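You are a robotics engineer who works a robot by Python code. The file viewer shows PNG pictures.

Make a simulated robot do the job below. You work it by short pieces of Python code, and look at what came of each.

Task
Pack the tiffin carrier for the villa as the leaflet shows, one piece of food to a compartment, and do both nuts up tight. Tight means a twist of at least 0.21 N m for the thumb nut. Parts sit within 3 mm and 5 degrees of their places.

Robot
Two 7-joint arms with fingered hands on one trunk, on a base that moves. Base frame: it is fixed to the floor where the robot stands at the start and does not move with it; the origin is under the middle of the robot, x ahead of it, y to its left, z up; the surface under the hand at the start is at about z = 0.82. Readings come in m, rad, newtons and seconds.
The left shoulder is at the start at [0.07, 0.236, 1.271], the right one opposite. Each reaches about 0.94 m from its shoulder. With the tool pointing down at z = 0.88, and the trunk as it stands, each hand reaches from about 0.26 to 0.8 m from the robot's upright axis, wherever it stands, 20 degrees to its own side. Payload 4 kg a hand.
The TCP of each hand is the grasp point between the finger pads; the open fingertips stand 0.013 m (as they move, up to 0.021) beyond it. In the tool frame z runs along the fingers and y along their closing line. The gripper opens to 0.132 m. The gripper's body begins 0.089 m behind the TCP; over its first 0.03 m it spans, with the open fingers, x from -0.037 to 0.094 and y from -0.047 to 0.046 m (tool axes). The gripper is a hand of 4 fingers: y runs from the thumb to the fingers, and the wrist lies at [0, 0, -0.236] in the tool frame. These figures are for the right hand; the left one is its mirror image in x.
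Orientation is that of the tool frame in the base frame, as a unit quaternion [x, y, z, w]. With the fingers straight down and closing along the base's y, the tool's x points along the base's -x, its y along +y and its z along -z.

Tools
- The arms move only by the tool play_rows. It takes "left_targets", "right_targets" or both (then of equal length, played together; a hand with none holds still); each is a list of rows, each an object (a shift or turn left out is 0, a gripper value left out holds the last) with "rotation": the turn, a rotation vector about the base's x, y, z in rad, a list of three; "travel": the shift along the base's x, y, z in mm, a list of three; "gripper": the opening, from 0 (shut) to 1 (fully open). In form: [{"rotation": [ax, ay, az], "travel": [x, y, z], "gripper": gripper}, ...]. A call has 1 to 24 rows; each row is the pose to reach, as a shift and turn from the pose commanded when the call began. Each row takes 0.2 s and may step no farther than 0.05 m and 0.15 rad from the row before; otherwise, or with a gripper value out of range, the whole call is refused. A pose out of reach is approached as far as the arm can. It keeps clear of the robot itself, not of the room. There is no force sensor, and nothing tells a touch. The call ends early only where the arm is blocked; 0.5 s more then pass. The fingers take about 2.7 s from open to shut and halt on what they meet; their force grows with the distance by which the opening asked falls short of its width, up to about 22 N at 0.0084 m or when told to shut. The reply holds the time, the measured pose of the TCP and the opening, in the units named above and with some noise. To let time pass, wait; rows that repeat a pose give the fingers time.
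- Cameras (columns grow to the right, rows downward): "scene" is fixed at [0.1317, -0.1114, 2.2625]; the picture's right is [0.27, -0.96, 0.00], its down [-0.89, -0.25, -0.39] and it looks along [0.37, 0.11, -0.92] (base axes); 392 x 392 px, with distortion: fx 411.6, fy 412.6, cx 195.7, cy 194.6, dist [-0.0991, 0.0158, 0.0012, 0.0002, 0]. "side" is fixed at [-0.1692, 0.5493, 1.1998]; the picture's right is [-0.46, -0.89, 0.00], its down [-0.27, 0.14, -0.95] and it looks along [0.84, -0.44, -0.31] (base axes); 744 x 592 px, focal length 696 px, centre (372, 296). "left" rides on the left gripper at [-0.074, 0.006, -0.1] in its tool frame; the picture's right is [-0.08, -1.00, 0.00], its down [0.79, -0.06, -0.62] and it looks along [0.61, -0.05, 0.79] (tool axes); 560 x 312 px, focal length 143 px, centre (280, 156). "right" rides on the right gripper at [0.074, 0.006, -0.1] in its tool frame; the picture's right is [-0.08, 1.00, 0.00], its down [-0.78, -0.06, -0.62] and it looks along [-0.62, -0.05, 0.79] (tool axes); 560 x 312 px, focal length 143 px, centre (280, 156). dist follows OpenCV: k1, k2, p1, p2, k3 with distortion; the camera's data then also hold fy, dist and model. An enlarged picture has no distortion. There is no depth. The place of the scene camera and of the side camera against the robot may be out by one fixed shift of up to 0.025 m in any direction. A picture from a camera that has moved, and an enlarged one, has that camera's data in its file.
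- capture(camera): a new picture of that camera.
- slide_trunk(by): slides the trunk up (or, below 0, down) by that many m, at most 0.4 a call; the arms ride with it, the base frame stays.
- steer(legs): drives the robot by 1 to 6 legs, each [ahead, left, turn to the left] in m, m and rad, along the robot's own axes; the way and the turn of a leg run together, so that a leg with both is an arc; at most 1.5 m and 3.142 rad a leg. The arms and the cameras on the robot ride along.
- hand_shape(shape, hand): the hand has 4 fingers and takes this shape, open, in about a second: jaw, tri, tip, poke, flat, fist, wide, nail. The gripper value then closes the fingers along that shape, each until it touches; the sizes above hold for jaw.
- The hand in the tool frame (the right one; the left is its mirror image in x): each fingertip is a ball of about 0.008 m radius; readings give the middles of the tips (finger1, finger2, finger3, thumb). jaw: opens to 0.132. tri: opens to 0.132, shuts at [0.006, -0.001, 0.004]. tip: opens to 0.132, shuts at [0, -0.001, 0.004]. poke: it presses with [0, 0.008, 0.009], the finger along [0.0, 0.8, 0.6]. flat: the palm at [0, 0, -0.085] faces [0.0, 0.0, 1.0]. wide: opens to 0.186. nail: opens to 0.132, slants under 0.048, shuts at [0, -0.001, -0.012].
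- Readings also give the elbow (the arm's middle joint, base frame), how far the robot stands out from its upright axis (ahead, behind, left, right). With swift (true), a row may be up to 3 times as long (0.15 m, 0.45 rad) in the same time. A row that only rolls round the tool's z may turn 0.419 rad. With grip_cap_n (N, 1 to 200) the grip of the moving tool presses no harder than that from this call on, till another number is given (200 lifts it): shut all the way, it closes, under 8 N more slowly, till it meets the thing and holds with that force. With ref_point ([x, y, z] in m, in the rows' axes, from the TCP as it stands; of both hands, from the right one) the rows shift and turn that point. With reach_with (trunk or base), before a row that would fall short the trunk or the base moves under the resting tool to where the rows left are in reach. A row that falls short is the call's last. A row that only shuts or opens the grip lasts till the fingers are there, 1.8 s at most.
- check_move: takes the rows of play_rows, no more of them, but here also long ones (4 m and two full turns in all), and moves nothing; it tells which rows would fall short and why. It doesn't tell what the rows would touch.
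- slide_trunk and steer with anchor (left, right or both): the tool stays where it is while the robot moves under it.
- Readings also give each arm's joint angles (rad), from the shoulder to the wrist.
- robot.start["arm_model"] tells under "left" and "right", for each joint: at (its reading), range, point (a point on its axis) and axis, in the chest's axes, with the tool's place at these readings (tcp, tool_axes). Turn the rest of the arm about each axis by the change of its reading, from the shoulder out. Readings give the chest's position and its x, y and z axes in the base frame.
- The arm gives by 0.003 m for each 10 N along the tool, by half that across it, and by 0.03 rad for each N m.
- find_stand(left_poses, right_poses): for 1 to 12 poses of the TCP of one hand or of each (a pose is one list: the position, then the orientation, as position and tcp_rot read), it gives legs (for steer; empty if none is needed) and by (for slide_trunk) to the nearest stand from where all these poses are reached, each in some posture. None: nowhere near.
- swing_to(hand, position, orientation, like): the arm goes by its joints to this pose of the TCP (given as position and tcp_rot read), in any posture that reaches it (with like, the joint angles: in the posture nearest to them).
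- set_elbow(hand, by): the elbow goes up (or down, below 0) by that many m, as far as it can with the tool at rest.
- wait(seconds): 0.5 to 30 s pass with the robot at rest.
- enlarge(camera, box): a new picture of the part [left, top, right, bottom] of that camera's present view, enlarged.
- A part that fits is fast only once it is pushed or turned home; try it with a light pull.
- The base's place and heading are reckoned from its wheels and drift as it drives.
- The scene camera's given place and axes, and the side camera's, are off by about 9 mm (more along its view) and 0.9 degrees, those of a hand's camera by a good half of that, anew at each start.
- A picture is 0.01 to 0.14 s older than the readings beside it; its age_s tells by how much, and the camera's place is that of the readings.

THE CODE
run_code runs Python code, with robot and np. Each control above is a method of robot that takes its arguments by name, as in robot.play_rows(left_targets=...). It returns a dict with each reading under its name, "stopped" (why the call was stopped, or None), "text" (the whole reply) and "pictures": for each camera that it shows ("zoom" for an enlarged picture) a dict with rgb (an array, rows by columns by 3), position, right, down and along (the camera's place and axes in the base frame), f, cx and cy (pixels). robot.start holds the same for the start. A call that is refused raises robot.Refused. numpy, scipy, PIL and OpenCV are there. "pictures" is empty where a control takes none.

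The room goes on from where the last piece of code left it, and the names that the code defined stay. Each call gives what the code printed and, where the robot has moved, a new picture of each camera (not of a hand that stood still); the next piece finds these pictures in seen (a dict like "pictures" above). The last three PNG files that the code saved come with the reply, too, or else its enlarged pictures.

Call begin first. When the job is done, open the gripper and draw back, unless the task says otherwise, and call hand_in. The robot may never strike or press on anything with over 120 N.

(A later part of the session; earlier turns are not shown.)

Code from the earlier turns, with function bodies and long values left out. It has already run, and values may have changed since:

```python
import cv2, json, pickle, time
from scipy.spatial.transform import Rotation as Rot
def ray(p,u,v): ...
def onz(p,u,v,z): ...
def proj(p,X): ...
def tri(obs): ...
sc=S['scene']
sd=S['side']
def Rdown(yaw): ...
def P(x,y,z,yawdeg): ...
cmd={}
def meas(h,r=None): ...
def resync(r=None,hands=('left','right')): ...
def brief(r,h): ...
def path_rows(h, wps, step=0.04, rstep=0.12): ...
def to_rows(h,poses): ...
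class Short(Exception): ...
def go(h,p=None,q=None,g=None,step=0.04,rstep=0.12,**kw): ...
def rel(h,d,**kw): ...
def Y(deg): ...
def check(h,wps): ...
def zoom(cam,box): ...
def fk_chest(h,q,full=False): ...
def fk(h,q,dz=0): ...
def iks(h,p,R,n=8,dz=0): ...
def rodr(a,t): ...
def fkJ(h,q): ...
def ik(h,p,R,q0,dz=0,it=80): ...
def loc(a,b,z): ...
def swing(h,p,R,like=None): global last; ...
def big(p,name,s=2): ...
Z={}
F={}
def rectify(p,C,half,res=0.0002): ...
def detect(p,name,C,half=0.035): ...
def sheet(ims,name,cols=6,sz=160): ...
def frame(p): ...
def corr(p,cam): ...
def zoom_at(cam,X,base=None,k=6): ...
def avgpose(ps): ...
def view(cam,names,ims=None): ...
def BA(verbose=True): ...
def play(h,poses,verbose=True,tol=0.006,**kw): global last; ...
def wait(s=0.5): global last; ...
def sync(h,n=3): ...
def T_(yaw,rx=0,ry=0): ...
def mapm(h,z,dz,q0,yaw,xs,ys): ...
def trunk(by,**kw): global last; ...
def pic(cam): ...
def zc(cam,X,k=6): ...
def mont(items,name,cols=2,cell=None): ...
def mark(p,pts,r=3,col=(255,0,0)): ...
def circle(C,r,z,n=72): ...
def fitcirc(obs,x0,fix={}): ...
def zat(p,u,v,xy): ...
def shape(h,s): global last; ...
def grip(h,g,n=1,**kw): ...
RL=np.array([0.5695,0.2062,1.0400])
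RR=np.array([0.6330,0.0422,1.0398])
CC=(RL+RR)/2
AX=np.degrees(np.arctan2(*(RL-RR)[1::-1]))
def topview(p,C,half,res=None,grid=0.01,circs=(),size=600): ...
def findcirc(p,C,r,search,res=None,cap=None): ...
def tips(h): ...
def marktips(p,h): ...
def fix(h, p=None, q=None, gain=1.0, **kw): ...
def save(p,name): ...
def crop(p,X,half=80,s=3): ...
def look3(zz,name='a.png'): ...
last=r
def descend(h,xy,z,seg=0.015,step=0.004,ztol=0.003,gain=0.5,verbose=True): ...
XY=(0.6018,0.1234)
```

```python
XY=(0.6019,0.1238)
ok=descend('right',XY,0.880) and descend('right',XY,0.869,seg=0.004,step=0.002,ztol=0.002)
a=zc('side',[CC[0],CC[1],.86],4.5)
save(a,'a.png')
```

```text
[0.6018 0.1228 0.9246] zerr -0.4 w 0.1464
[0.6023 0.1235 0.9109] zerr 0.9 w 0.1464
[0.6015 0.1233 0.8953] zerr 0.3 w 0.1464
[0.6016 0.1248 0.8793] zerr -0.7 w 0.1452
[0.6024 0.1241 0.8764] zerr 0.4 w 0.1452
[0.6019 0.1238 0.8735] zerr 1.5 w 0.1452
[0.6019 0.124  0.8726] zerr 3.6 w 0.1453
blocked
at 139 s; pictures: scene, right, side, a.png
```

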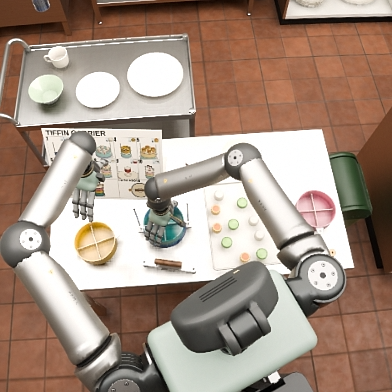

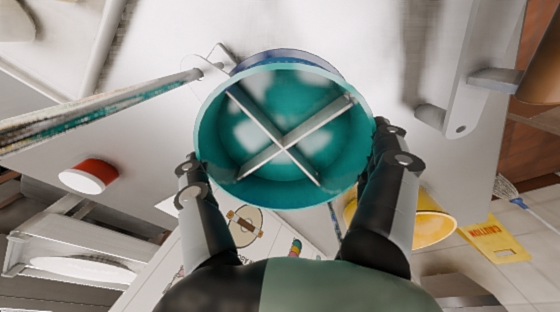

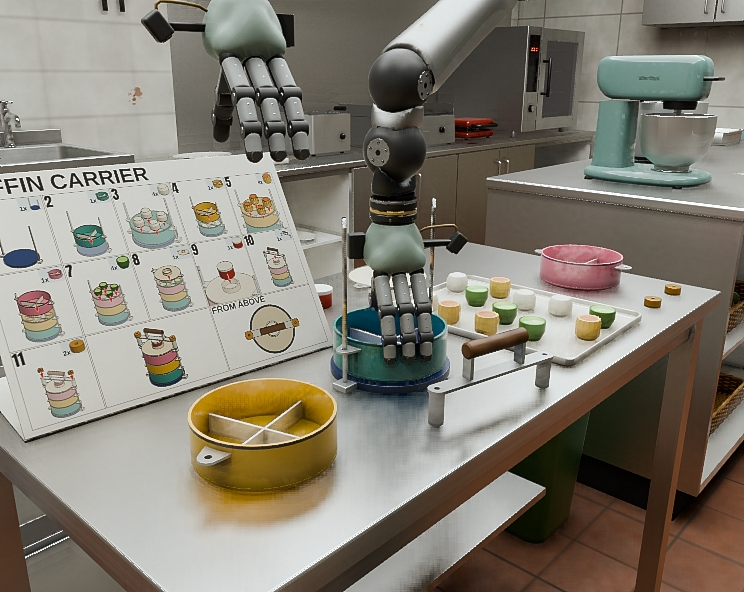

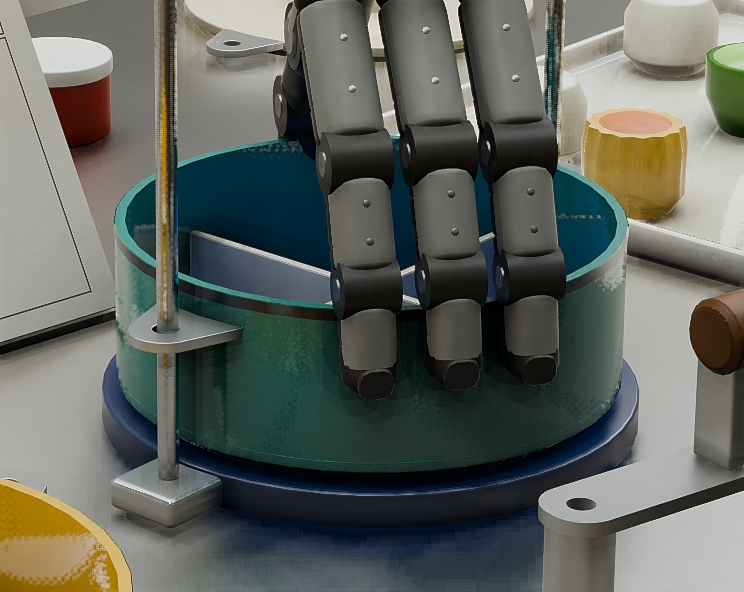

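```python
rel('right',[0,0,0.003],step=0.002)
grip('right',0.91,2); print(last['right_grip_width'])
go('right',[CC[0],CC[1],1.08],step=0.025)
ps=zc('side',[CC[0],CC[1],.86],4.5); pr=zc('right',[CC[0],CC[1],.87],2.5)
ZT=0.8215
mont([mark(ps,circle(CC,.075,.8825),1.5),mark(pr,circle(CC,.075,.8825),1.5)],'a.png')
# leaflet, rectified
A_,B_=np.array([0.8511,0.192,1.0847]),np.array([0.7059,0.1591,0.8225]); C_=onz(corr(sd,'side'),26,441,.8225); print(C_)
pz=corr(zoom('side',[110,165,234,264])[0],'side')
ex=(B_-C_)/np.linalg.norm(B_-C_); ey=(B_-A_)/np.linalg.norm(B_-A_); print(ex@ey,np.linalg.norm(B_-C_))
gx,gy=np.meshgrid(np.arange(-.26,0,.00025),np.arange(.03,.13,.00025)); X=A_+gx[...,None]*ex+gy[...,None]*ey
pz=corr(zoom('side',[110,150,300,301])[0],'side')
uv=proj(pz,X.reshape(-1,3)).reshape(*gx.shape,2).astype(np.float32)-.5
save(cv2.remap(np.asarray(pz['rgb']),uv[...,0],uv[...,1],cv2.INTER_CUBIC),'b.png')
```

```text
t=139.2 right p=[0.602  0.1243 0.8728] rpy=[-0.87 -0.19 76.03] w=0.1453 q=[ 1.555  0.105 -2.171  1.391 -0.981  0.068  0.724] stop=None err mm [-0.1  0.   0.8]
0.1693
t=143.1 right p=[0.6001 0.1242 1.0795] rpy=[-0.32 -0.04 76.1 ] w=0.1691 q=[ 1.932  0.213 -1.995  1.641 -1.208  0.321  0.819] stop=None err mm [-1.2  0.  -0.5]
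[0.6095 0.5651 0.8225]
-0.0050463974736731695 0.41728138567431844
at 143 s; pictures: scene, right, side, a.png, b.png
```

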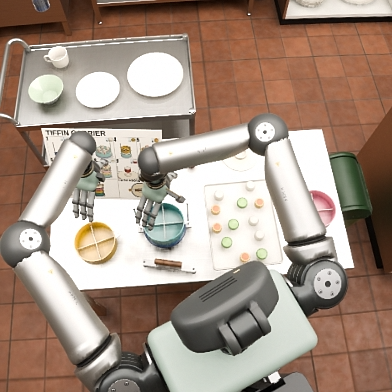

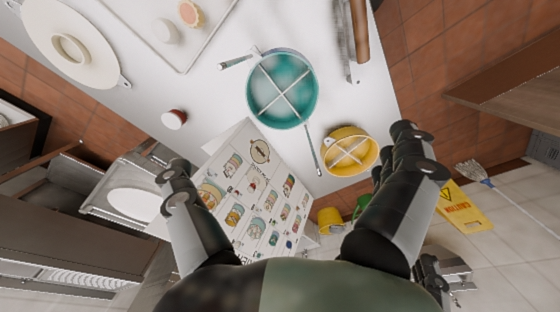

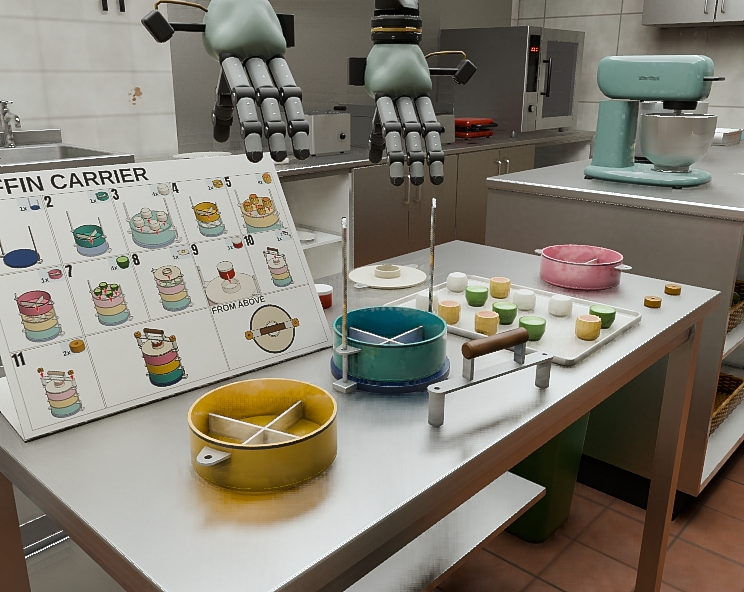

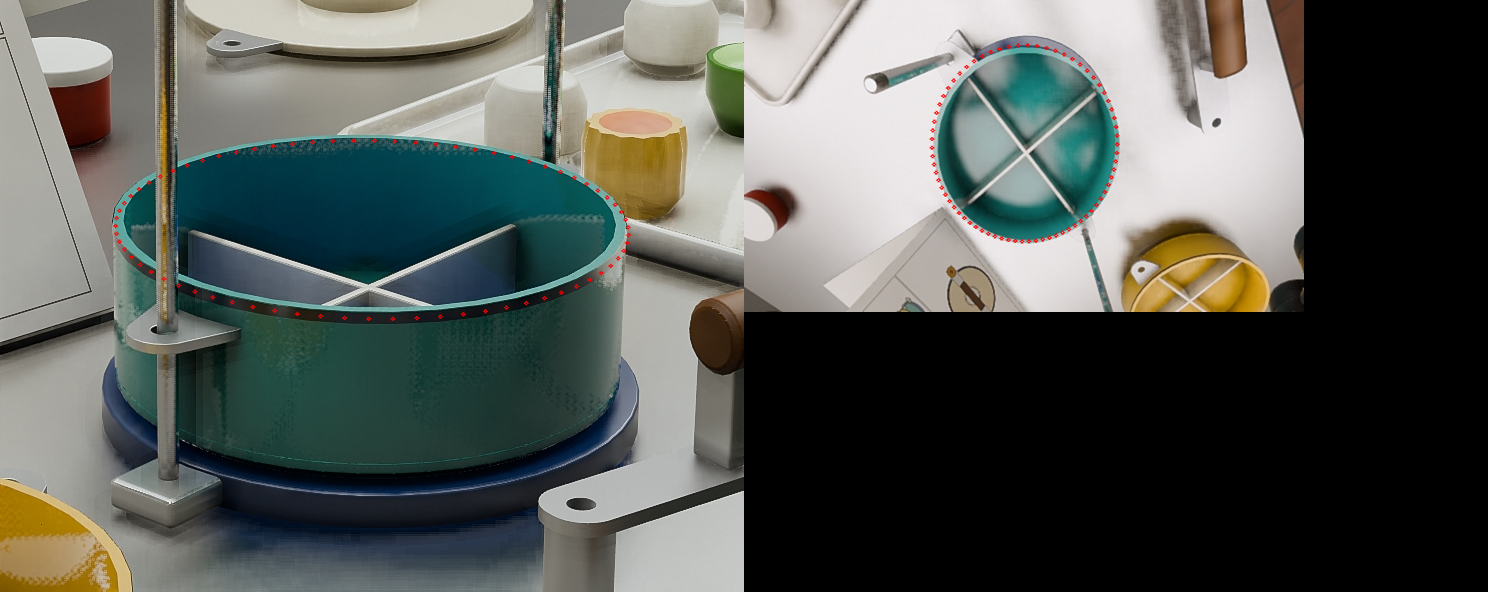

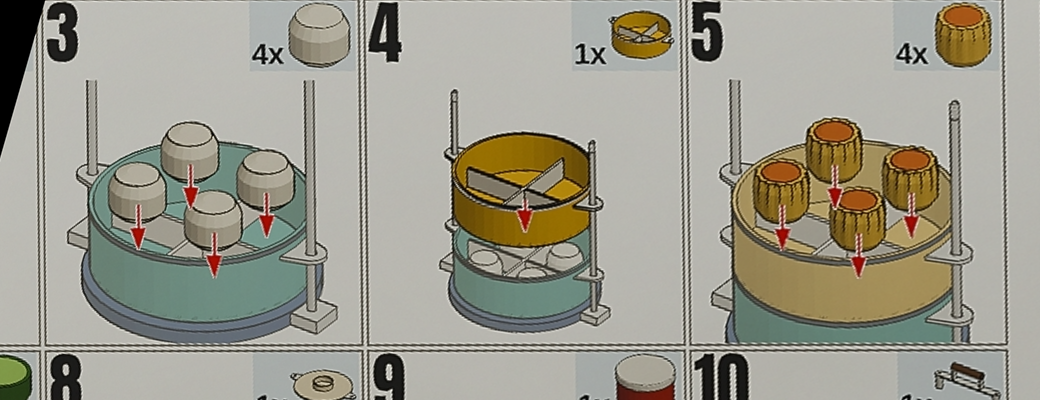

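```python
go('left',[.40,.44,1.13],Y(90))
trunk(0.057)
go('right',[.72,-.08,1.10],Y(76))
shape('right','tip'); grip('right',0.45)
go('right',[.74,-.17,0.98],Y(60))
s1=corr(Z['s1'],'scene')
for n,(u,v) in dict(W1=(186,187),W2=(428,118),W3=(456,385),W4=(502,498)).items(): F[n]=onz(s1,u/2,v/2,0.855); print(n,F[n])
ims=[];ims2=[]
for n in ['W1','W2','W3','W4']:
    p=zc('right',F[n],5); ims.append(topview(p,F[n],.03,size=360,circs=[(F[n],.013)]))
for n in ['W1','W2','W3','W4']:
    p=zc('scene',F[n],6); ims.append(topview(p,F[n],.03,size=360,circs=[(F[n],.013)]))
mont(ims,'a.png',4)
p=zc('side',F['W3']); Z['w_s']=p
save(mark(p,[F[n] for n in ['W1','W2','W3','W4']]),'b.png')
```

```text
t=145.4 left p=[0.3995 0.4407 1.1312] rpy=[-0.32 -0.   89.76] w=0.1713 q=[ 2.119  0.691 -2.264  1.497 -1.274  0.431 -1.583] stop=None err mm [-0.5  0.7  1.2]
chest [0.1836, -0.1985, 1.4219] None
t=149.2 right p=[ 0.7206 -0.0817  1.0996] rpy=[ 0.21  0.27 76.03] w=0.1691 q=[ 2.009  0.831 -2.201  1.984 -1.183  0.15   0.494] stop=None err mm [ 0.6 -1.7 -0.4]
t=154.1 right p=[ 0.7416 -0.1727  0.9811] rpy=[ 0.  0. 60.] w=0.0594 q=[ 1.698  1.084 -2.152  1.95  -1.107 -0.115  0.506] stop=None err mm [ 1.6 -2.7  1.1]
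W1 [ 0.7717 -0.0407  0.855 ]
W2 [ 0.8386 -0.147   0.855 ]
W3 [ 0.7052 -0.1886  0.855 ]
W4 [ 0.6556 -0.2208  0.855 ]
at 154 s; pictures: scene, right, left, side, a.png, b.png
```

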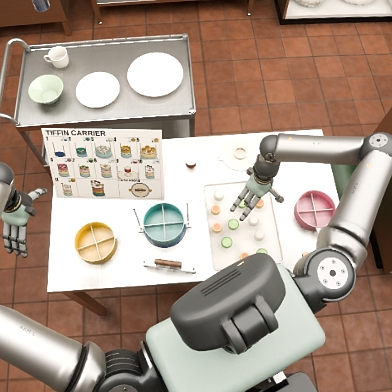

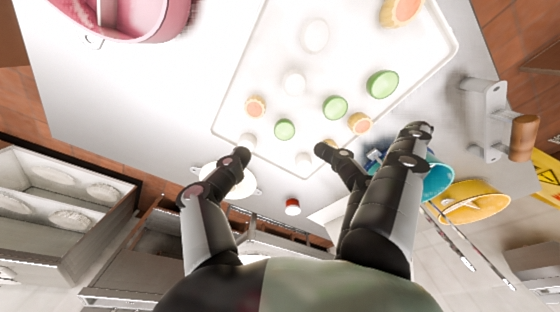

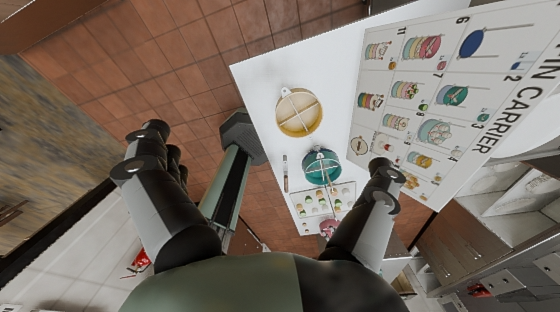

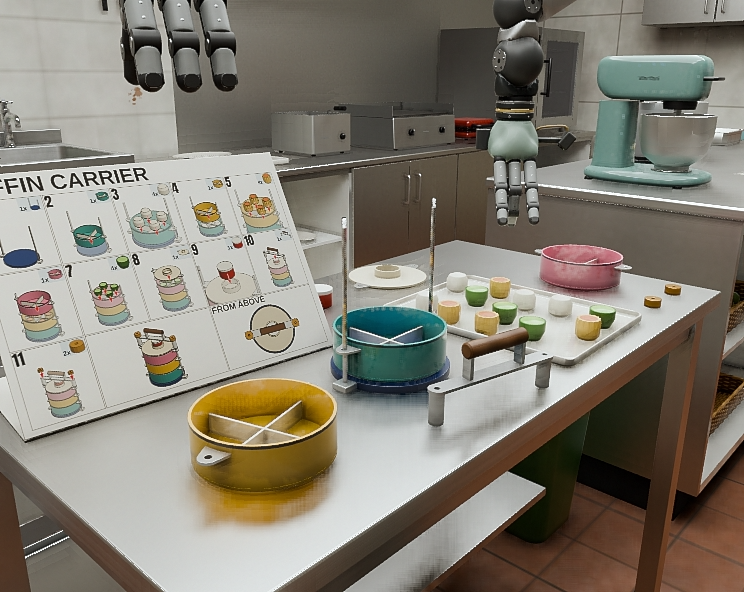

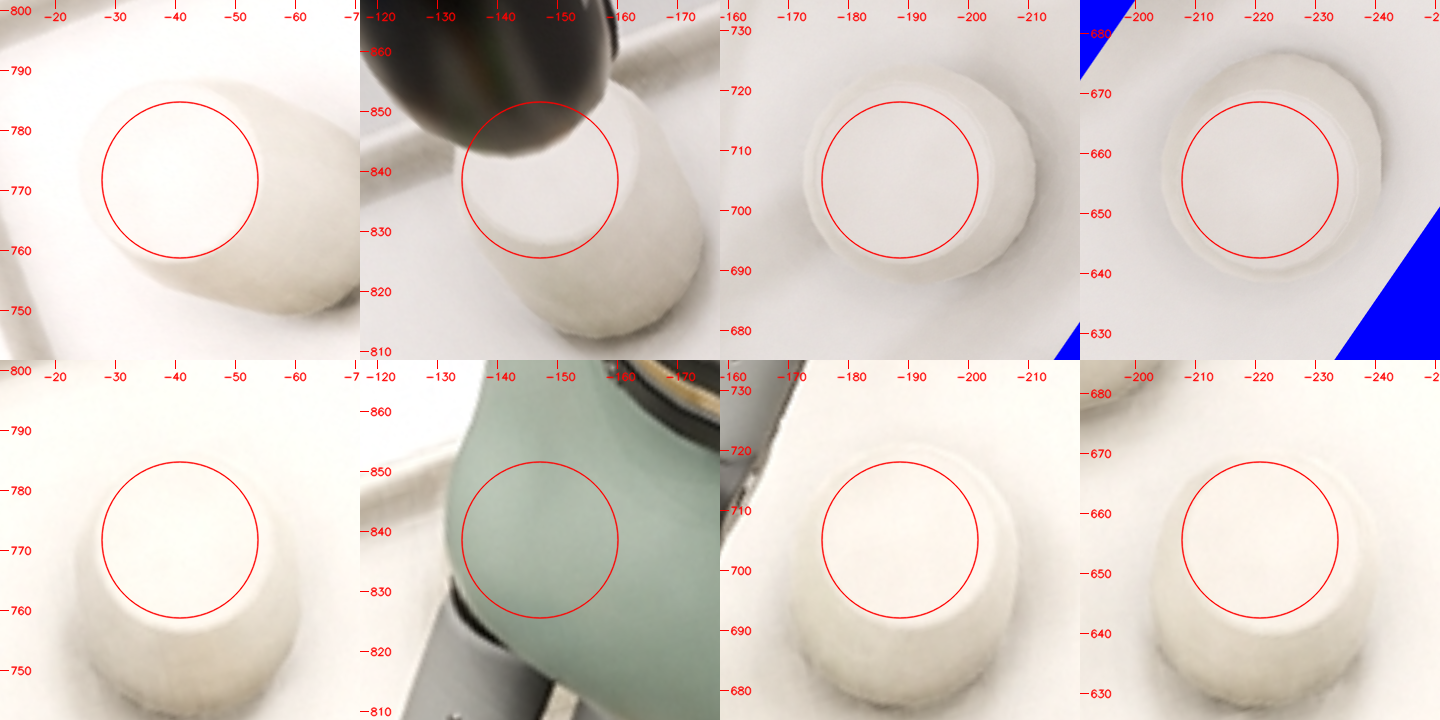

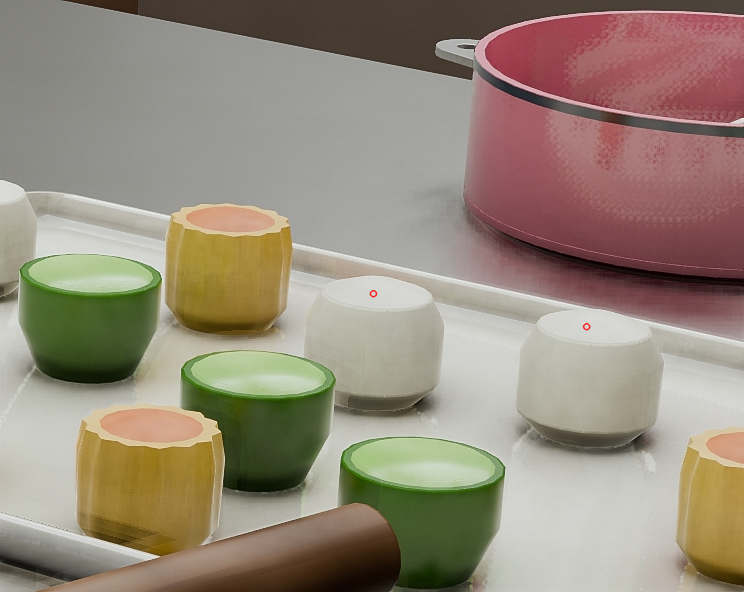

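```python
F['W1']=np.array([.7725,-.0402,.855]);F['W2']=np.array([.8405,-.1478,.855]);F['W3']=np.array([.7058,-.1891,.855]);F['W4']=np.array([.6558,-.2215,.855])
def seg(a,b,r,n=8): return [np.r_[np.array(a)+(np.array(b)-np.array(a))*t,r] for t in np.linspace(0,1,n)]
def hand_tip(w):
    yt=w/2+.0067; yb=-(w/2+.0097); k=(0.047-w)
    S_=[]
    ft=[0,yt,.005]; fd=[0,yt+.0146+.22*k,-.0117+.1*k]; fm=[0,yt+.022+.4*k,-.048]; fb=[0,.028,-.088]
    tt=[0,yb,.003]; td=[0,yb-.0086-.15*k,-.0177+.1*k]; tm=[0,yb-.0268-.35*k,-.052]; tb=[0,-.03,-.088]
    act=seg(ft,fd,.008)+seg(fd,fm,.009)+seg(fm,fb,.01)+seg(tt,td,.0085)+seg(td,tm,.0105)+seg(tm,tb,.0115)
    for x in(-.023,.023): S_+=seg([x,.1016,-.012],[x,.088,-.029],.009,5)+seg([x,.088,-.029],[x,.064,-.057],.0095,6)+seg([x,.064,-.057],[x,.028,-.088],.0105,7)
    for x in(-.017,0,.017):
        for y in(-.026,0,.026): S_+=seg([x,y,-.108],[x*.6,y*.5,-.135],.022,3)
    S_+=seg([0,0,-.14],[0,0,-.2],.03,5)+seg([0,0,-.2],[0,0,-.26],.04,4)+seg([.03,.006,-.115],[.08,.006,-.112],.008,6)+[np.array([.08,.006,-.108,.017])]+seg([-.04,0,-.105],[-.04,0,-.13],.014,3)
    return np.array(act),np.array(S_)
def d_cyl(X,c,r,z0,z1):
    dr=np.hypot(X[:,0]-c[0],X[:,1]-c[1])-r; dz=np.maximum(z0-X[:,2],X[:,2]-z1)
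    return np.hypot(np.maximum(dr,0),np.maximum(dz,0))+np.minimum(np.maximum(dr,dz),0)
def d_seg(X,a,b,r):
    a=np.array(a);b=np.array(b); t=np.clip((X-a)@(b-a)/((b-a)@(b-a)),0,1); return np.linalg.norm(X-a-t[:,None]*(b-a),axis=1)-r
def uvec(deg): return np.array([np.cos(np.radians(deg)),np.sin(np.radians(deg)),0])
LN=np.cross(ex,ey); LN*=np.sign(LN[2])
def d_leaf(X):
    d=X-A_; a=d@ex; b=d@ey; n=d@LN
    return np.sqrt(np.maximum(0,np.maximum(a,-.42-a))**2+np.maximum(0,np.maximum(-b,b-.302))**2+np.maximum(0,n)**2)
PINK=np.array([.8145,-.4087]); LID=np.array([.972,-.075]); POT=np.array([.876,.097])
gone=set()
def obstacles(X,rim=None,skip=()):
    o={}
    if rim is not None:
        rr=np.hypot(X[:,0]-CC[0],X[:,1]-CC[1]); dr=np.abs(rr-.0735)-.0015
        o['wall']=np.hypot(np.maximum(dr,0),np.maximum(X[:,2]-rim,0))
        for k in(0,90):
            n=uvec(AX+k); dn=np.abs((X-CC)@n)-.001
            o['div%d'%k]=np.sqrt(np.maximum(dn,0)**2+np.maximum(X[:,2]-(rim-.0225),0)**2+np.maximum(rr-.072,0)**2)
    o['RL']=d_cyl(X,RL,.003,.82,1.04);o['RR']=d_cyl(X,RR,.003,.82,1.04); o['leaf']=d_leaf(X); o['table']=X[:,2]-.825
    if 'handle' not in gone:
        o['hbar']=d_seg(X,F['HL']-[0,0,.008],F['HR']-[0,0,.008],.012); m=(F['HL']+F['HR'])/2+[0,0,.029]; dd=(F['HL']-F['HR'])*.26; o['hgrip']=d_seg(X,m-dd,m+dd,.011)
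    if 'pink' not in gone: o['pink']=d_cyl(X,PINK,.08,.82,.873)
    if 'pot' not in gone: o['pot']=d_cyl(X,POT,.018,.82,.85)
    if 'lid' not in gone: o['lid']=d_cyl(X,LID,.08,.82,.836)
    for n in F:
        if n[0] in 'GOW' and n not in gone and n not in skip: o[n]=d_cyl(X,F[n],.02,.82,F[n][2])
    return o
def clear(p,R,w,rim,skip=(),top=3):
    S_=np.vstack(hand_tip(w)); X=np.array(p)+R.apply(S_[:,:3]); o=obstacles(X,rim,skip)
    return sorted([(round(float((o[k]-S_[:,3]).min())*1000,1),k) for k in o])[:top]
PIN=np.array([0,-.0015,.004])
def lean(yaw,deg): return Y(yaw)*Rot.from_euler('y',deg,degrees=True)
COMP={'a':(AX+45,AX+45),'b':(AX-45,AX+135),'c':(AX+225,AX-45),'d':(AX+135,AX-135)}
def place_pose(cn,rim,hgrip,drop,ln,r=.043,lat=0):
    ang,yaw=COMP[cn]; u=uvec(ang)
    sgn=1 if lean(yaw,10).apply([0,0,1])@u>0 else -1
    R=lean(yaw,sgn*ln); pt=np.r_[CC[:2],rim-.0445+drop+hgrip]+u*r+R.apply([0,lat,0])
    return pt-R.apply(PIN),R,sgn,yaw
for cn in COMP:
    p,R,sg,yaw=place_pose(cn,.8845,.018,.004,10); print(cn,round(yaw),sg,p,clear(p,R,.044,.8845,top=5))
for drop in(.002,.004,.006):
  for ln in(0,8,14):
    for r_,lat in((.043,0),(.043,-.002),(.045,-.002)):
        p,R,sg,yaw=place_pose('a',.8845,.018,drop,ln,r_,lat); print(drop,ln,r_,lat,clear(p,R,.038,.8845,top=3),clear(p,R,.044,.8845))
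```

```text
a 156 -1 [0.5619 0.1399 0.8659] [(-2.2, 'div0'), (-0.8, 'div90'), (2.0, 'wall'), (14.7, 'RL'), (25.4, 'hgrip')]
b 246 1 [0.6197 0.1623 0.8659] [(-2.2, 'div0'), (-0.8, 'div90'), (2.0, 'wall'), (14.7, 'RL'), (19.9, 'leaf')]
c 66 1 [0.6395 0.1081 0.8659] [(-8.5, 'wall'), (-2.2, 'div0'), (-1.5, 'div90'), (6.8, 'RR'), (24.4, 'RL')]
d -24 1 [0.5851 0.086  0.8659] [(-8.5, 'wall'), (-2.2, 'div90'), (-1.6, 'RR'), (-1.5, 'div0'), (28.0, 'table')]
0.002 0 0.043 0 [(-1.6, 'div0'), (-0.2, 'wall'), (0.8, 'div90')] [(-2.8, 'div0'), (-1.1, 'div90'), (-1.1, 'wall')]
0.002 0 0.043 -0.002 [(-0.5, 'div90'), (-0.4, 'div0'), (1.2, 'wall')] [(-2.5, 'div90'), (-1.7, 'div0'), (0.2, 'wall')]
0.002 0 0.045 -0.002 [(-0.1, 'wall'), (0.7, 'div0'), (0.8, 'div90')] [(-1.2, 'wall'), (-1.1, 'div90'), (-0.6, 'div0')]
0.002 8 0.043 0 [(-2.1, 'div0'), (0.3, 'div90'), (2.1, 'wall')] [(-3.1, 'div0'), (-1.5, 'div90'), (1.2, 'wall')]
0.002 8 0.043 -0.002 [(-0.9, 'div0'), (-0.9, 'div90'), (3.6, 'wall')] [(-2.8, 'div90'), (-2.2, 'div0'), (2.6, 'wall')]
0.002 8 0.045 -0.002 [(0.1, 'div0'), (0.3, 'div90'), (2.3, 'wall')] [(-1.5, 'div90'), (-1.1, 'div0'), (1.3, 'wall')]
0.002 14 0.043 0 [(-2.5, 'div0'), (-0.2, 'div90'), (3.3, 'wall')] [(-3.5, 'div0'), (-1.8, 'div90'), (2.8, 'wall')]
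0.002 14 0.043 -0.002 [(-1.4, 'div0'), (-1.3, 'div90'), (1.7, 'wall')] [(-3.1, 'div90'), (-2.6, 'div0'), (1.7, 'wall')]
0.002 14 0.045 -0.002 [(-0.4, 'div0'), (-0.2, 'div90'), (2.0, 'wall')] [(-1.8, 'div90'), (-1.5, 'div0'), (2.0, 'wall')]
0.004 0 0.043 0 [(-0.3, 'div0'), (0.2, 'wall'), (1.4, 'div90')] [(-1.8, 'div0'), (-0.5, 'wall'), (-0.4, 'div90')]
0.004 0 0.043 -0.002 [(0.1, 'div90'), (0.7, 'div0'), (1.6, 'wall')] [(-1.8, 'div90'), (-0.6, 'div0'), (0.7, 'wall')]
0.004 0 0.045 -0.002 [(0.3, 'wall'), (1.4, 'div90'), (1.8, 'div0')] [(-0.6, 'wall'), (-0.4, 'div90'), (0.6, 'div0')]
0.004 8 0.043 0 [(-0.7, 'div0'), (1.1, 'div90'), (2.4, 'wall')] [(-2.1, 'div0'), (-0.7, 'div90'), (1.5, 'wall')]
0.004 8 0.043 -0.002 [(-0.2, 'div90'), (0.3, 'div0'), (3.9, 'wall')] [(-1.9, 'div90'), (-1.0, 'div0'), (3.0, 'wall')]
0.004 8 0.045 -0.002 [(1.1, 'div90'), (1.4, 'div0'), (2.6, 'wall')] [(-0.7, 'div90'), (0.2, 'div0'), (1.7, 'wall')]
0.004 14 0.043 0 [(-1.0, 'div0'), (0.8, 'div90'), (4.0, 'wall')] [(-2.4, 'div0'), (-1.0, 'div90'), (2.9, 'wall')]
0.004 14 0.043 -0.002 [(-0.5, 'div90'), (-0.1, 'div0'), (3.1, 'wall')] [(-2.2, 'div90'), (-1.2, 'div0'), (3.1, 'wall')]
0.004 14 0.045 -0.002 [(0.8, 'div90'), (1.0, 'div0'), (3.3, 'wall')] [(-1.0, 'div90'), (-0.2, 'div0'), (3.1, 'wall')]
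0.006 0 0.043 0 [(0.7, 'wall'), (0.8, 'div0'), (2.1, 'div90')] [(-0.7, 'div0'), (-0.4, 'wall'), (0.1, 'div90')]
0.006 0 0.043 -0.002 [(0.8, 'div90'), (1.9, 'div0'), (2.1, 'wall')] [(-1.2, 'div90'), (0.5, 'div0'), (1.1, 'wall')]
0.006 0 0.045 -0.002 [(0.7, 'wall'), (2.1, 'div90'), (2.9, 'RL')] [(-0.4, 'wall'), (0.1, 'div90'), (1.6, 'div0')]
0.006 8 0.043 0 [(0.5, 'div0'), (2.0, 'div90'), (2.6, 'wall')] [(-0.8, 'div0'), (-0.0, 'div90'), (1.5, 'wall')]
0.006 8 0.043 -0.002 [(0.7, 'div90'), (1.6, 'div0'), (4.1, 'wall')] [(-1.3, 'div90'), (0.3, 'div0'), (3.0, 'wall')]
0.006 8 0.045 -0.002 [(2.0, 'div90'), (2.7, 'div0'), (2.7, 'wall')] [(-0.0, 'div90'), (1.3, 'div0'), (1.7, 'wall')]
0.006 14 0.043 0 [(0.2, 'div0'), (1.8, 'div90'), (4.0, 'wall')] [(-0.9, 'div0'), (-0.1, 'div90'), (2.9, 'wall')]
0.006 14 0.043 -0.002 [(0.6, 'div90'), (1.4, 'div0'), (4.7, 'wall')] [(-1.4, 'div90'), (0.0, 'div0'), (4.4, 'wall')]
0.006 14 0.045 -0.002 [(1.8, 'div90'), (2.3, 'div0'), (4.1, 'wall')] [(-0.1, 'div90'), (1.1, 'div0'), (3.1, 'wall')]
at 154 s; pictures: none, as the robot has not moved
```

```python
COMP={'a':(AX+45,AX+45),'b':(AX-45,AX+135),'c':(AX+225,AX-135),'d':(AX+135,AX-45)}
LEAN=8;RP=.0445;LAT=-.0015
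def qnow(h): return np.array(last[h+'_joint angles'])
def ikm(h,p,R,yaw):
    q0=np.array([1.6,.7,-2.1,1.8,-1.1,0,1.2-np.radians(yaw-42)]) if h=='right' else np.array([1.9,.3,-2.1,1.6,-1.1,.3,np.radians(yaw-150)])
    q,e,m=ik(h,p,R,q0,it=40); return (round(m,2) if e<.02 else -1),q
for cn in COMP:
    p,R,sg,yaw=place_pose(cn,.8845,.020,.004,LEAN,RP,LAT); print(cn,round(yaw),sg,p,clear(p,R,.044,.8845,top=6),ikm('right',p,R,yaw),ikm('right',np.r_[p[:2],1.09],R,yaw)[0])
GZ={'W':.845,'O':.846,'G':.8465}
def pick_pose(n,yaw,sg):
    R=lean(yaw,sg*LEAN); return np.r_[F[n][:2],GZ[n[0]]]-R.apply(PIN),R
def pick_opts(n,sg,rim):
    out=[]
    for yaw in range(-30,250,10):
        p,R=pick_pose(n,yaw,sg); c_=[a for a in clear(p,R,.058,rim,skip=(n,),top=4) if a[1]!='table'][0]
        if c_[0]>4: out.append((yaw,c_[0],c_[1],float(min(ikm('right',p,R,yaw)[0],ikm('right',p+[0,0,.08],R,yaw)[0]))))
    return out
for n in ['W1','W2','W3','W4']:
    for sg in(1,-1): print(n,sg,pick_opts(n,sg,.8845))
```

```text
a 156 -1 [0.5611 0.142  0.868 ] [(-0.0, 'div90'), (0.8, 'div0'), (1.6, 'wall'), (11.1, 'RL'), (24.1, 'hgrip'), (30.0, 'table')] (np.float64(0.5), array([ 1.3238,  0.1152, -2.0059,  1.2058, -0.9643,  0.0345, -0.8672])) 0.42
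b 246 1 [0.619  0.1644 0.868 ] [(-0.0, 'div90'), (0.8, 'div0'), (1.6, 'wall'), (11.1, 'RL'), (18.5, 'leaf'), (30.0, 'table')] (np.float64(0.5), array([ 1.344 ,  0.102 , -2.0477,  1.1608, -0.9179, -0.1071, -2.4606])) 0.4
c -24 -1 [0.6414 0.1064 0.868 ] [(-0.0, 'div90'), (0.8, 'div0'), (1.6, 'wall'), (11.1, 'RR'), (18.0, 'leaf'), (30.0, 'table')] (np.float64(0.36), array([ 1.3535,  0.0972, -2.0668,  1.1599, -1.1037, -0.1108,  2.2719])) 0.3
d 66 1 [0.5835 0.084  0.868 ] [(-0.0, 'div90'), (0.8, 'div0'), (1.6, 'wall'), (11.1, 'RR'), (11.9, 'hgrip'), (20.0, 'hbar')] (np.float64(0.37), array([ 1.3723,  0.0928, -2.1007,  1.2239, -1.0926,  0.0853,  0.757 ])) 0.36
W1 1 [(-30, 24.0, 'O1', 0.48), (-20, 24.0, 'G1', 0.46), (-10, 23.0, 'G1', 0.44), (0, 24.3, 'G1', 0.43), (10, 27.7, 'G1', 0.41), (20, 32.8, 'G1', 0.4), (30, 28.0, 'O1', 0.38), (40, 21.5, 'O1', 0.37), (50, 15.1, 'O1', 0.36), (60, 8.0, 'O1', 0.35), (130, 6.0, 'G2', 0.36), (240, 5.5, 'O1', 0.31)]
W1 -1 [(-30, 21.8, 'O1', 0.37), (-20, 26.4, 'G1', 0.39), (-10, 23.7, 'G1', 0.41), (0, 23.1, 'G1', 0.42), (10, 24.8, 'G1', 0.44), (20, 28.5, 'G1', 0.46), (30, 28.2, 'O1', 0.48), (40, 20.4, 'O1', 0.5), (50, 12.0, 'O1', 0.52), (130, 7.2, 'G2', 0.51), (240, 8.6, 'O1', 0.31)]
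W2 1 [(-30, 12.6, 'lid', 0.47), (-20, 12.6, 'lid', 0.45), (-10, 15.9, 'lid', 0.43), (0, 20.1, 'W1', 0.41), (10, 5.5, 'W1', 0.39), (60, 5.2, 'G1', 0.34), (80, 4.9, 'G1', 0.34), (160, 7.4, 'O4', 0.42), (170, 17.3, 'O4', 0.45), (180, 28.1, 'O4', 0.47), (190, 38.9, 'O4', 0.49), (200, 38.1, 'G1', 0.51), (210, 30.9, 'G1', 0.52), (220, 24.1, 'G1', 0.41), (230, 18.3, 'G1', 0.26), (240, 13.9, 'G1', 0.13)]
W2 -1 [(-30, 11.5, 'O4', 0.4), (-20, 16.3, 'O4', 0.42), (-10, 22.6, 'O4', 0.45), (0, 14.4, 'W1', 0.47), (80, 4.9, 'G1', 0.55), (100, 5.0, 'O4', 0.54), (150, 4.8, 'O4', 0.47), (160, 13.6, 'O4', 0.45), (170, 25.0, 'O4', 0.43), (180, 34.3, 'O4', 0.41), (190, 40.8, 'O4', 0.4), (200, 41.1, 'G1', 0.39), (210, 34.7, 'G1', 0.38), (220, 28.5, 'G1', 0.38), (230, 22.4, 'G1', 0.26), (240, 17.1, 'G1', 0.15)]
W3 1 [(-20, 4.4, 'G1', 0.46), (-10, 13.0, 'G1', 0.44), (0, 12.2, 'G2', 0.42), (10, 5.6, 'G2', 0.4), (20, 4.7, 'G2', 0.39), (60, 5.5, 'G3', 0.34), (80, 4.3, 'O4', 0.32), (90, 5.3, 'O4', 0.32), (160, 6.1, 'W4', 0.37), (170, 14.2, 'W4', 0.39), (180, 15.4, 'G2', 0.41), (190, 11.4, 'G2', 0.44), (200, 9.2, 'G2', 0.44), (210, 9.1, 'G2', 0.44), (220, 11.4, 'G2', 0.45), (230, 15.7, 'G2', 0.35), (240, 9.0, 'O4', 0.17)]
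W3 -1 [(-20, 6.5, 'W4', 0.37), (-10, 12.5, 'O1', 0.39), (0, 6.8, 'G2', 0.41), (50, 4.4, 'G3', 0.45), (60, 7.4, 'G3', 0.45), (70, 5.7, 'G3', 0.47), (80, 4.9, 'O4', 0.48), (160, 9.1, 'W4', 0.46), (170, 15.6, 'W4', 0.44), (180, 19.0, 'G2', 0.42), (190, 13.8, 'G2', 0.4), (200, 10.2, 'G2', 0.39), (210, 8.8, 'G2', 0.37), (220, 9.9, 'G2', 0.36), (230, 11.8, 'O4', 0.35), (240, 4.8, 'O4', 0.33)]
W4 1 [(160, 9.0, 'W3', 0.32), (170, 15.4, 'W3', 0.31), (180, 21.9, 'W3', 0.3), (190, 28.3, 'W3', 0.29), (200, 34.4, 'W3', 0.29), (210, 40.2, 'W3', 0.29), (220, 36.6, 'O3', 0.29), (230, 31.8, 'G4', 0.29), (240, 24.7, 'G4', 0.14)]
W4 -1 [(30, 4.7, 'G3', 0.28), (160, 6.5, 'W3', 0.44), (170, 13.5, 'W3', 0.44), (180, 20.4, 'W3', 0.42), (190, 27.4, 'W3', 0.4), (200, 34.1, 'W3', 0.38), (210, 40.0, 'W3', 0.37), (220, 38.4, 'W3', 0.35), (230, 32.4, 'W3', 0.34), (240, 26.1, 'W3', 0.33)]
at 154 s; pictures: none, as the robot has not moved
```

```python
print(onz(corr(sc,'scene'),239,155,.826),onz(corr(sc,'scene'),190.5,162,.85))
YAW={'right':60.,'left':90.}; LNs={'right':0.,'left':0.}
def mvs(h,wps,step=0.03,rstep=0.14,**kw):
    # waypoints: (pos or None, yaw or None, lean or None)
    p0=cmd[h][0]; y0=YAW[h]; l0=LNs[h]; poses=[]
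    for p1,y1,l1 in wps:
        p1=p0 if p1 is None else np.array(p1,float); y1=y0 if y1 is None else y1; l1=l0 if l1 is None else l1
        n=max(1,int(np.ceil(np.linalg.norm(p1-p0)/step-1e-9)),int(np.ceil(np.radians(np.hypot(y1-y0,l1-l0))/rstep-1e-9)))
        for i in range(1,n+1):
            t=i/n; poses.append((p0+(p1-p0)*t,lean(y0+(y1-y0)*t,l0+(l1-l0)*t),None))
        p0,y0,l0=p1,y1,l1
    r=play(h,poses,**kw); YAW[h]=y0; LNs[h]=l0; return r
def mv(h,p=None,yaw=None,ln=None,**kw): return mvs(h,[(p,yaw,ln)],**kw)
def trim(h,gain=0.7,rg=0.4):
    mp,mq=meas(h); cp,cq=cmd[h]
    cmd[h]=(cp+gain*(mp-cp), Rot.from_rotvec(rg*(mq*cq.inv()).as_rotvec())*cq)
def pick(n,yaw,sg,cap=4,w0=.058):
    h='right'; p,R=pick_pose(n,yaw,sg)
    grip(h,w0/.132)
    mv(h,np.r_[p[:2],max(.93,min(cmd[h][0][2],.96))],yaw,sg*LEAN,verbose=False)
    trim(h); mv(h,p+[0,0,.03],verbose=False)
    trim(h); mv(h,p,step=.008)
    grip(h,0.2,1,grip_cap_n=cap)
    for i in range(3):
        w=last['right_grip_width']; grip(h,0.2,2)
        if abs(last['right_grip_width']-w)<.0006: break
    print('held',last['right_grip_width'],last['right_fingertips'][1],last['right_fingertips'][3])
pick('W1',10,-1)
a=zc('side',F['W1']); b=zc('right',F['W1'],3)
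rel('right',[0,0,.03],step=.008)
c_=zc('side',F['W1']); d=zc('right',F['W1']+[0,0,.03],3); print(last['right_grip_width'])
mont([crop(a,F['W1'],250,1),crop(c_,F['W1'],250,1),b,d],'a.png')
```

```text
[ 0.9719 -0.0778  0.826 ] [0.8776 0.0997 0.85  ]
t=158.8 right p=[ 0.772  -0.0382  0.8485] rpy=[ 0.08 -8.19 10.12] w=0.0578 q=[ 1.323  0.625 -2.046  1.414 -0.894 -0.25   1.354] stop=None err mm [ 0.3  0.6 -0.5]
held 0.0338 [-0.0006, 0.0244, 0.0057] [0.0001, -0.0266, 0.0037]
t=162.1 right p=[ 0.7709 -0.0392  0.8782] rpy=[ 0.08 -8.19 10.12] w=0.0338 q=[ 1.393  0.658 -2.053  1.499 -0.941 -0.244  1.398] stop=None err mm [-0.8 -0.4 -0.8]
0.0338
at 162 s; pictures: scene, right, side, a.png
```

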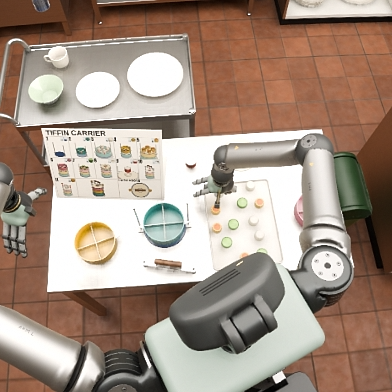

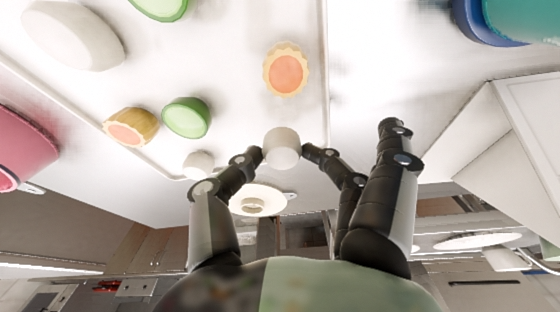

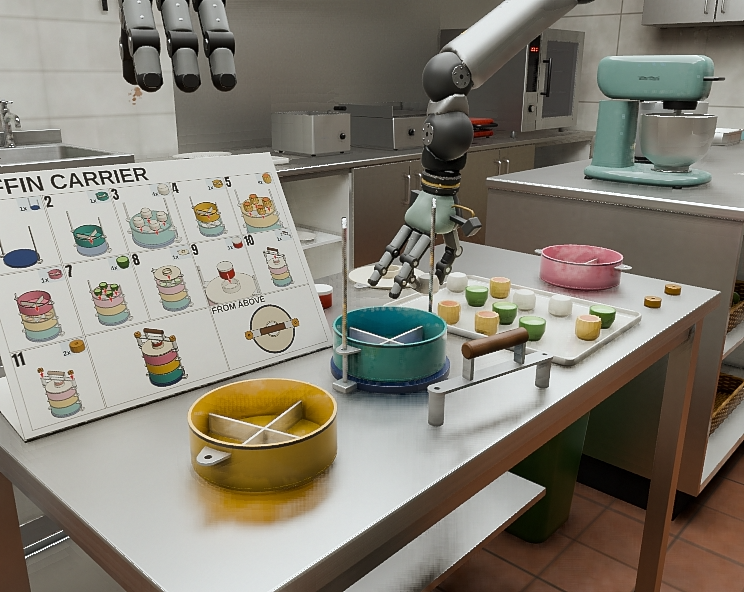

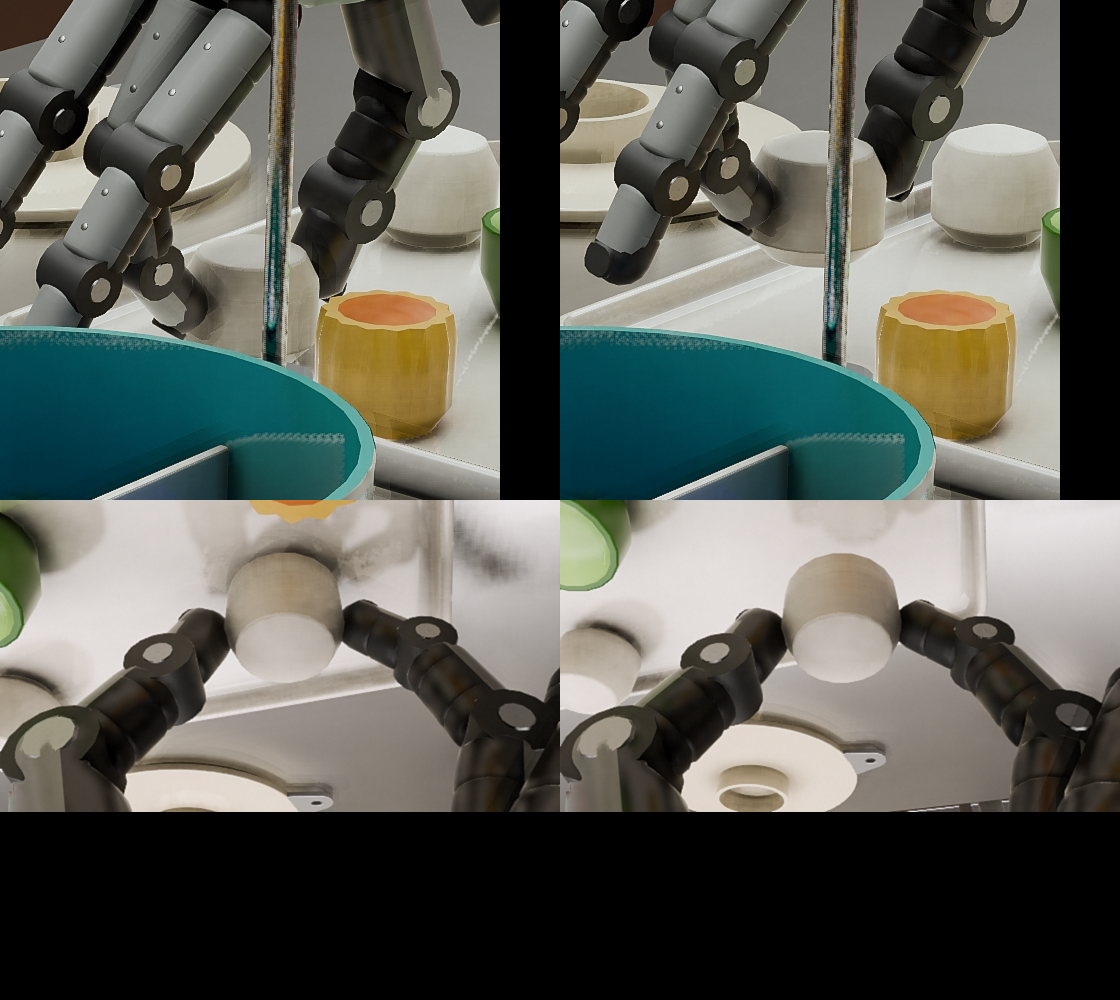

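```python
def carry(cn,rim,hg,drop=.004):
    h='right'; p,R,sg,yaw=place_pose(cn,rim,hg,drop,LEAN,RP,LAT)
    p0=cmd[h][0]; zt=1.09
    via=np.array([min(max(p0[0],.70),.78),-.07,zt])
    if p0[1]>-.1: wps=[(np.r_[p0[:2],zt],None,None)]
    else: wps=[(np.r_[p0[:2],.94],None,None),([via[0],-.10,1.02],None,None),(via,None,None)]
    wps.append((np.r_[p[:2],zt],yaw,None))
    mvs(h,wps,verbose=False)
    trim(h); mv(h,np.r_[p[:2],min(zt,rim+.034)],step=.02,verbose=False)
    trim(h); mv(h,np.r_[p[:2],rim+.026]); 
    return p
def lower(p,wopen=.042):
    h='right'; trim(h,.5); mv(h,p+[0,0,.012],step=.008,verbose=False)
    trim(h,.5); mv(h,p,step=.004,tol=.004)
    w=last['right_grip_width']
    grip(h,wopen/.132,2); print('w',w,'->',last['right_grip_width'],last['right_fingertips'][1],last['right_fingertips'][3])
pp=carry('c',.8845,.020); gone.add('W1')
a=zc('side',pp,4); b=zc('right',pp,2); mont([a,b],'a.png')
```

```text
t=169.1 right p=[0.6426 0.1068 0.9098] rpy=[  0.12  -7.83 -23.73] w=0.0337 q=[ 1.55   0.093 -2.215  1.349 -1.037  0.019  2.443] stop=None err mm [ 1.2  0.4 -0.7]
at 169 s; pictures: scene, right, side, a.png
```

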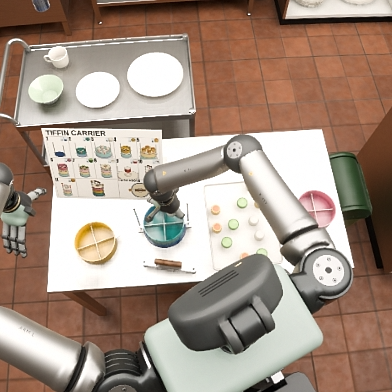

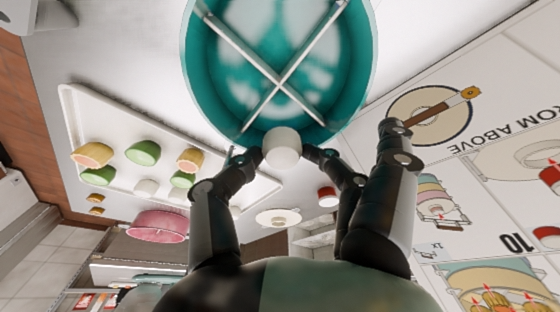

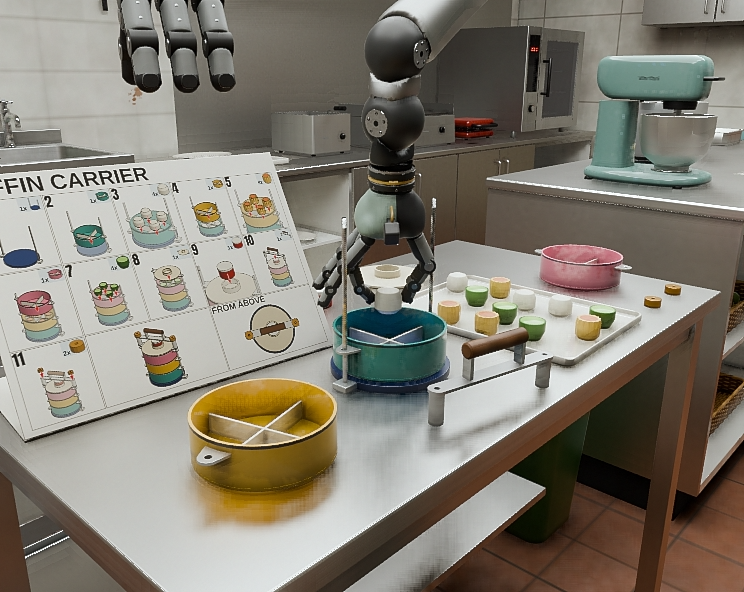

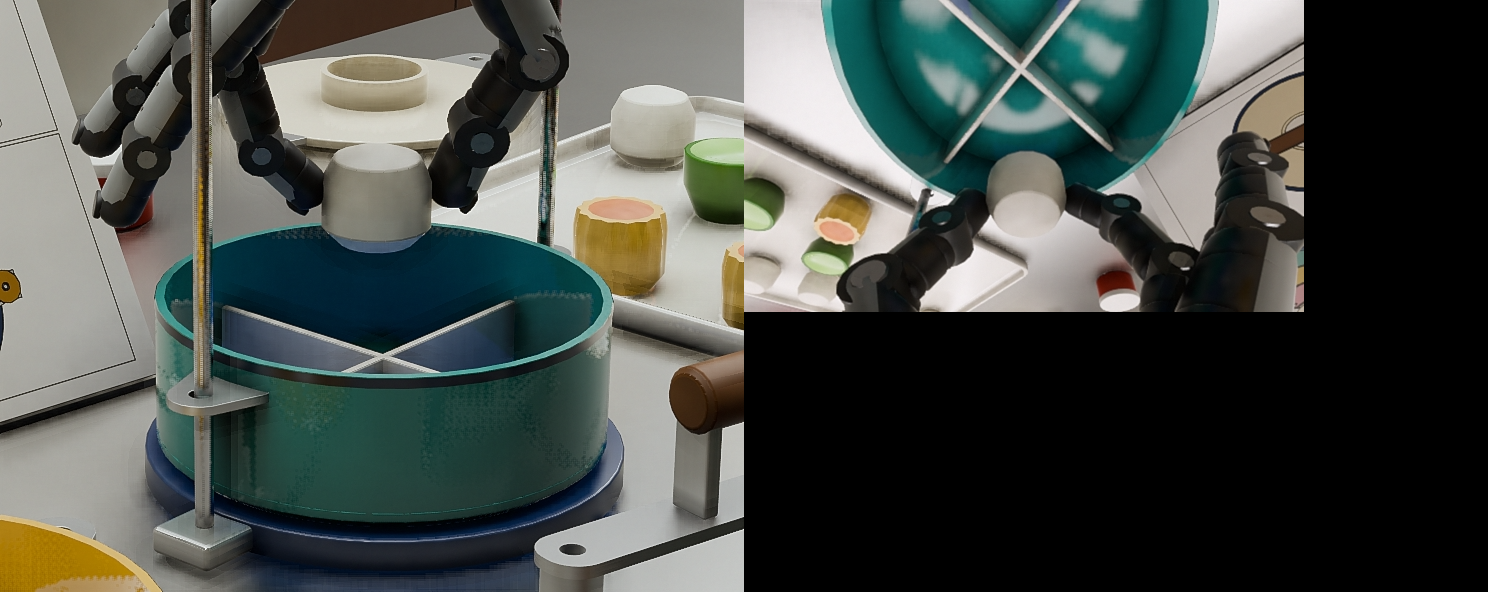

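```python
lower(pp,.042)
a=zc('side',pp,5); b=zc('right',pp,2.5)
rel('right',[0,0,.04],step=.008)
c_=zc('side',pp,5); d=zc('right',pp,2.5)
mont([a,c_,b,d],'a.png')
```

```text
t=171.7 right p=[0.6418 0.1064 0.8697] rpy=[ -0.16  -8.01 -24.19] w=0.0337 q=[ 1.417  0.079 -2.171  1.216 -1.042 -0.047  2.36 ] stop=None err mm [ 0.4 -0.   1.7]
w 0.0337 -> 0.04 [0.0, 0.0284, 0.0048] [-0.0003, -0.0301, 0.0042]
t=174.9 right p=[0.6417 0.1064 0.9081] rpy=[ -0.14  -8.13 -24.19] w=0.0414 q=[ 1.487  0.119 -2.121  1.316 -1.108 -0.045  2.391] stop=None err mm [ 0.3 -0.   0.1]
at 175 s; pictures: scene, right, side, a.png
```

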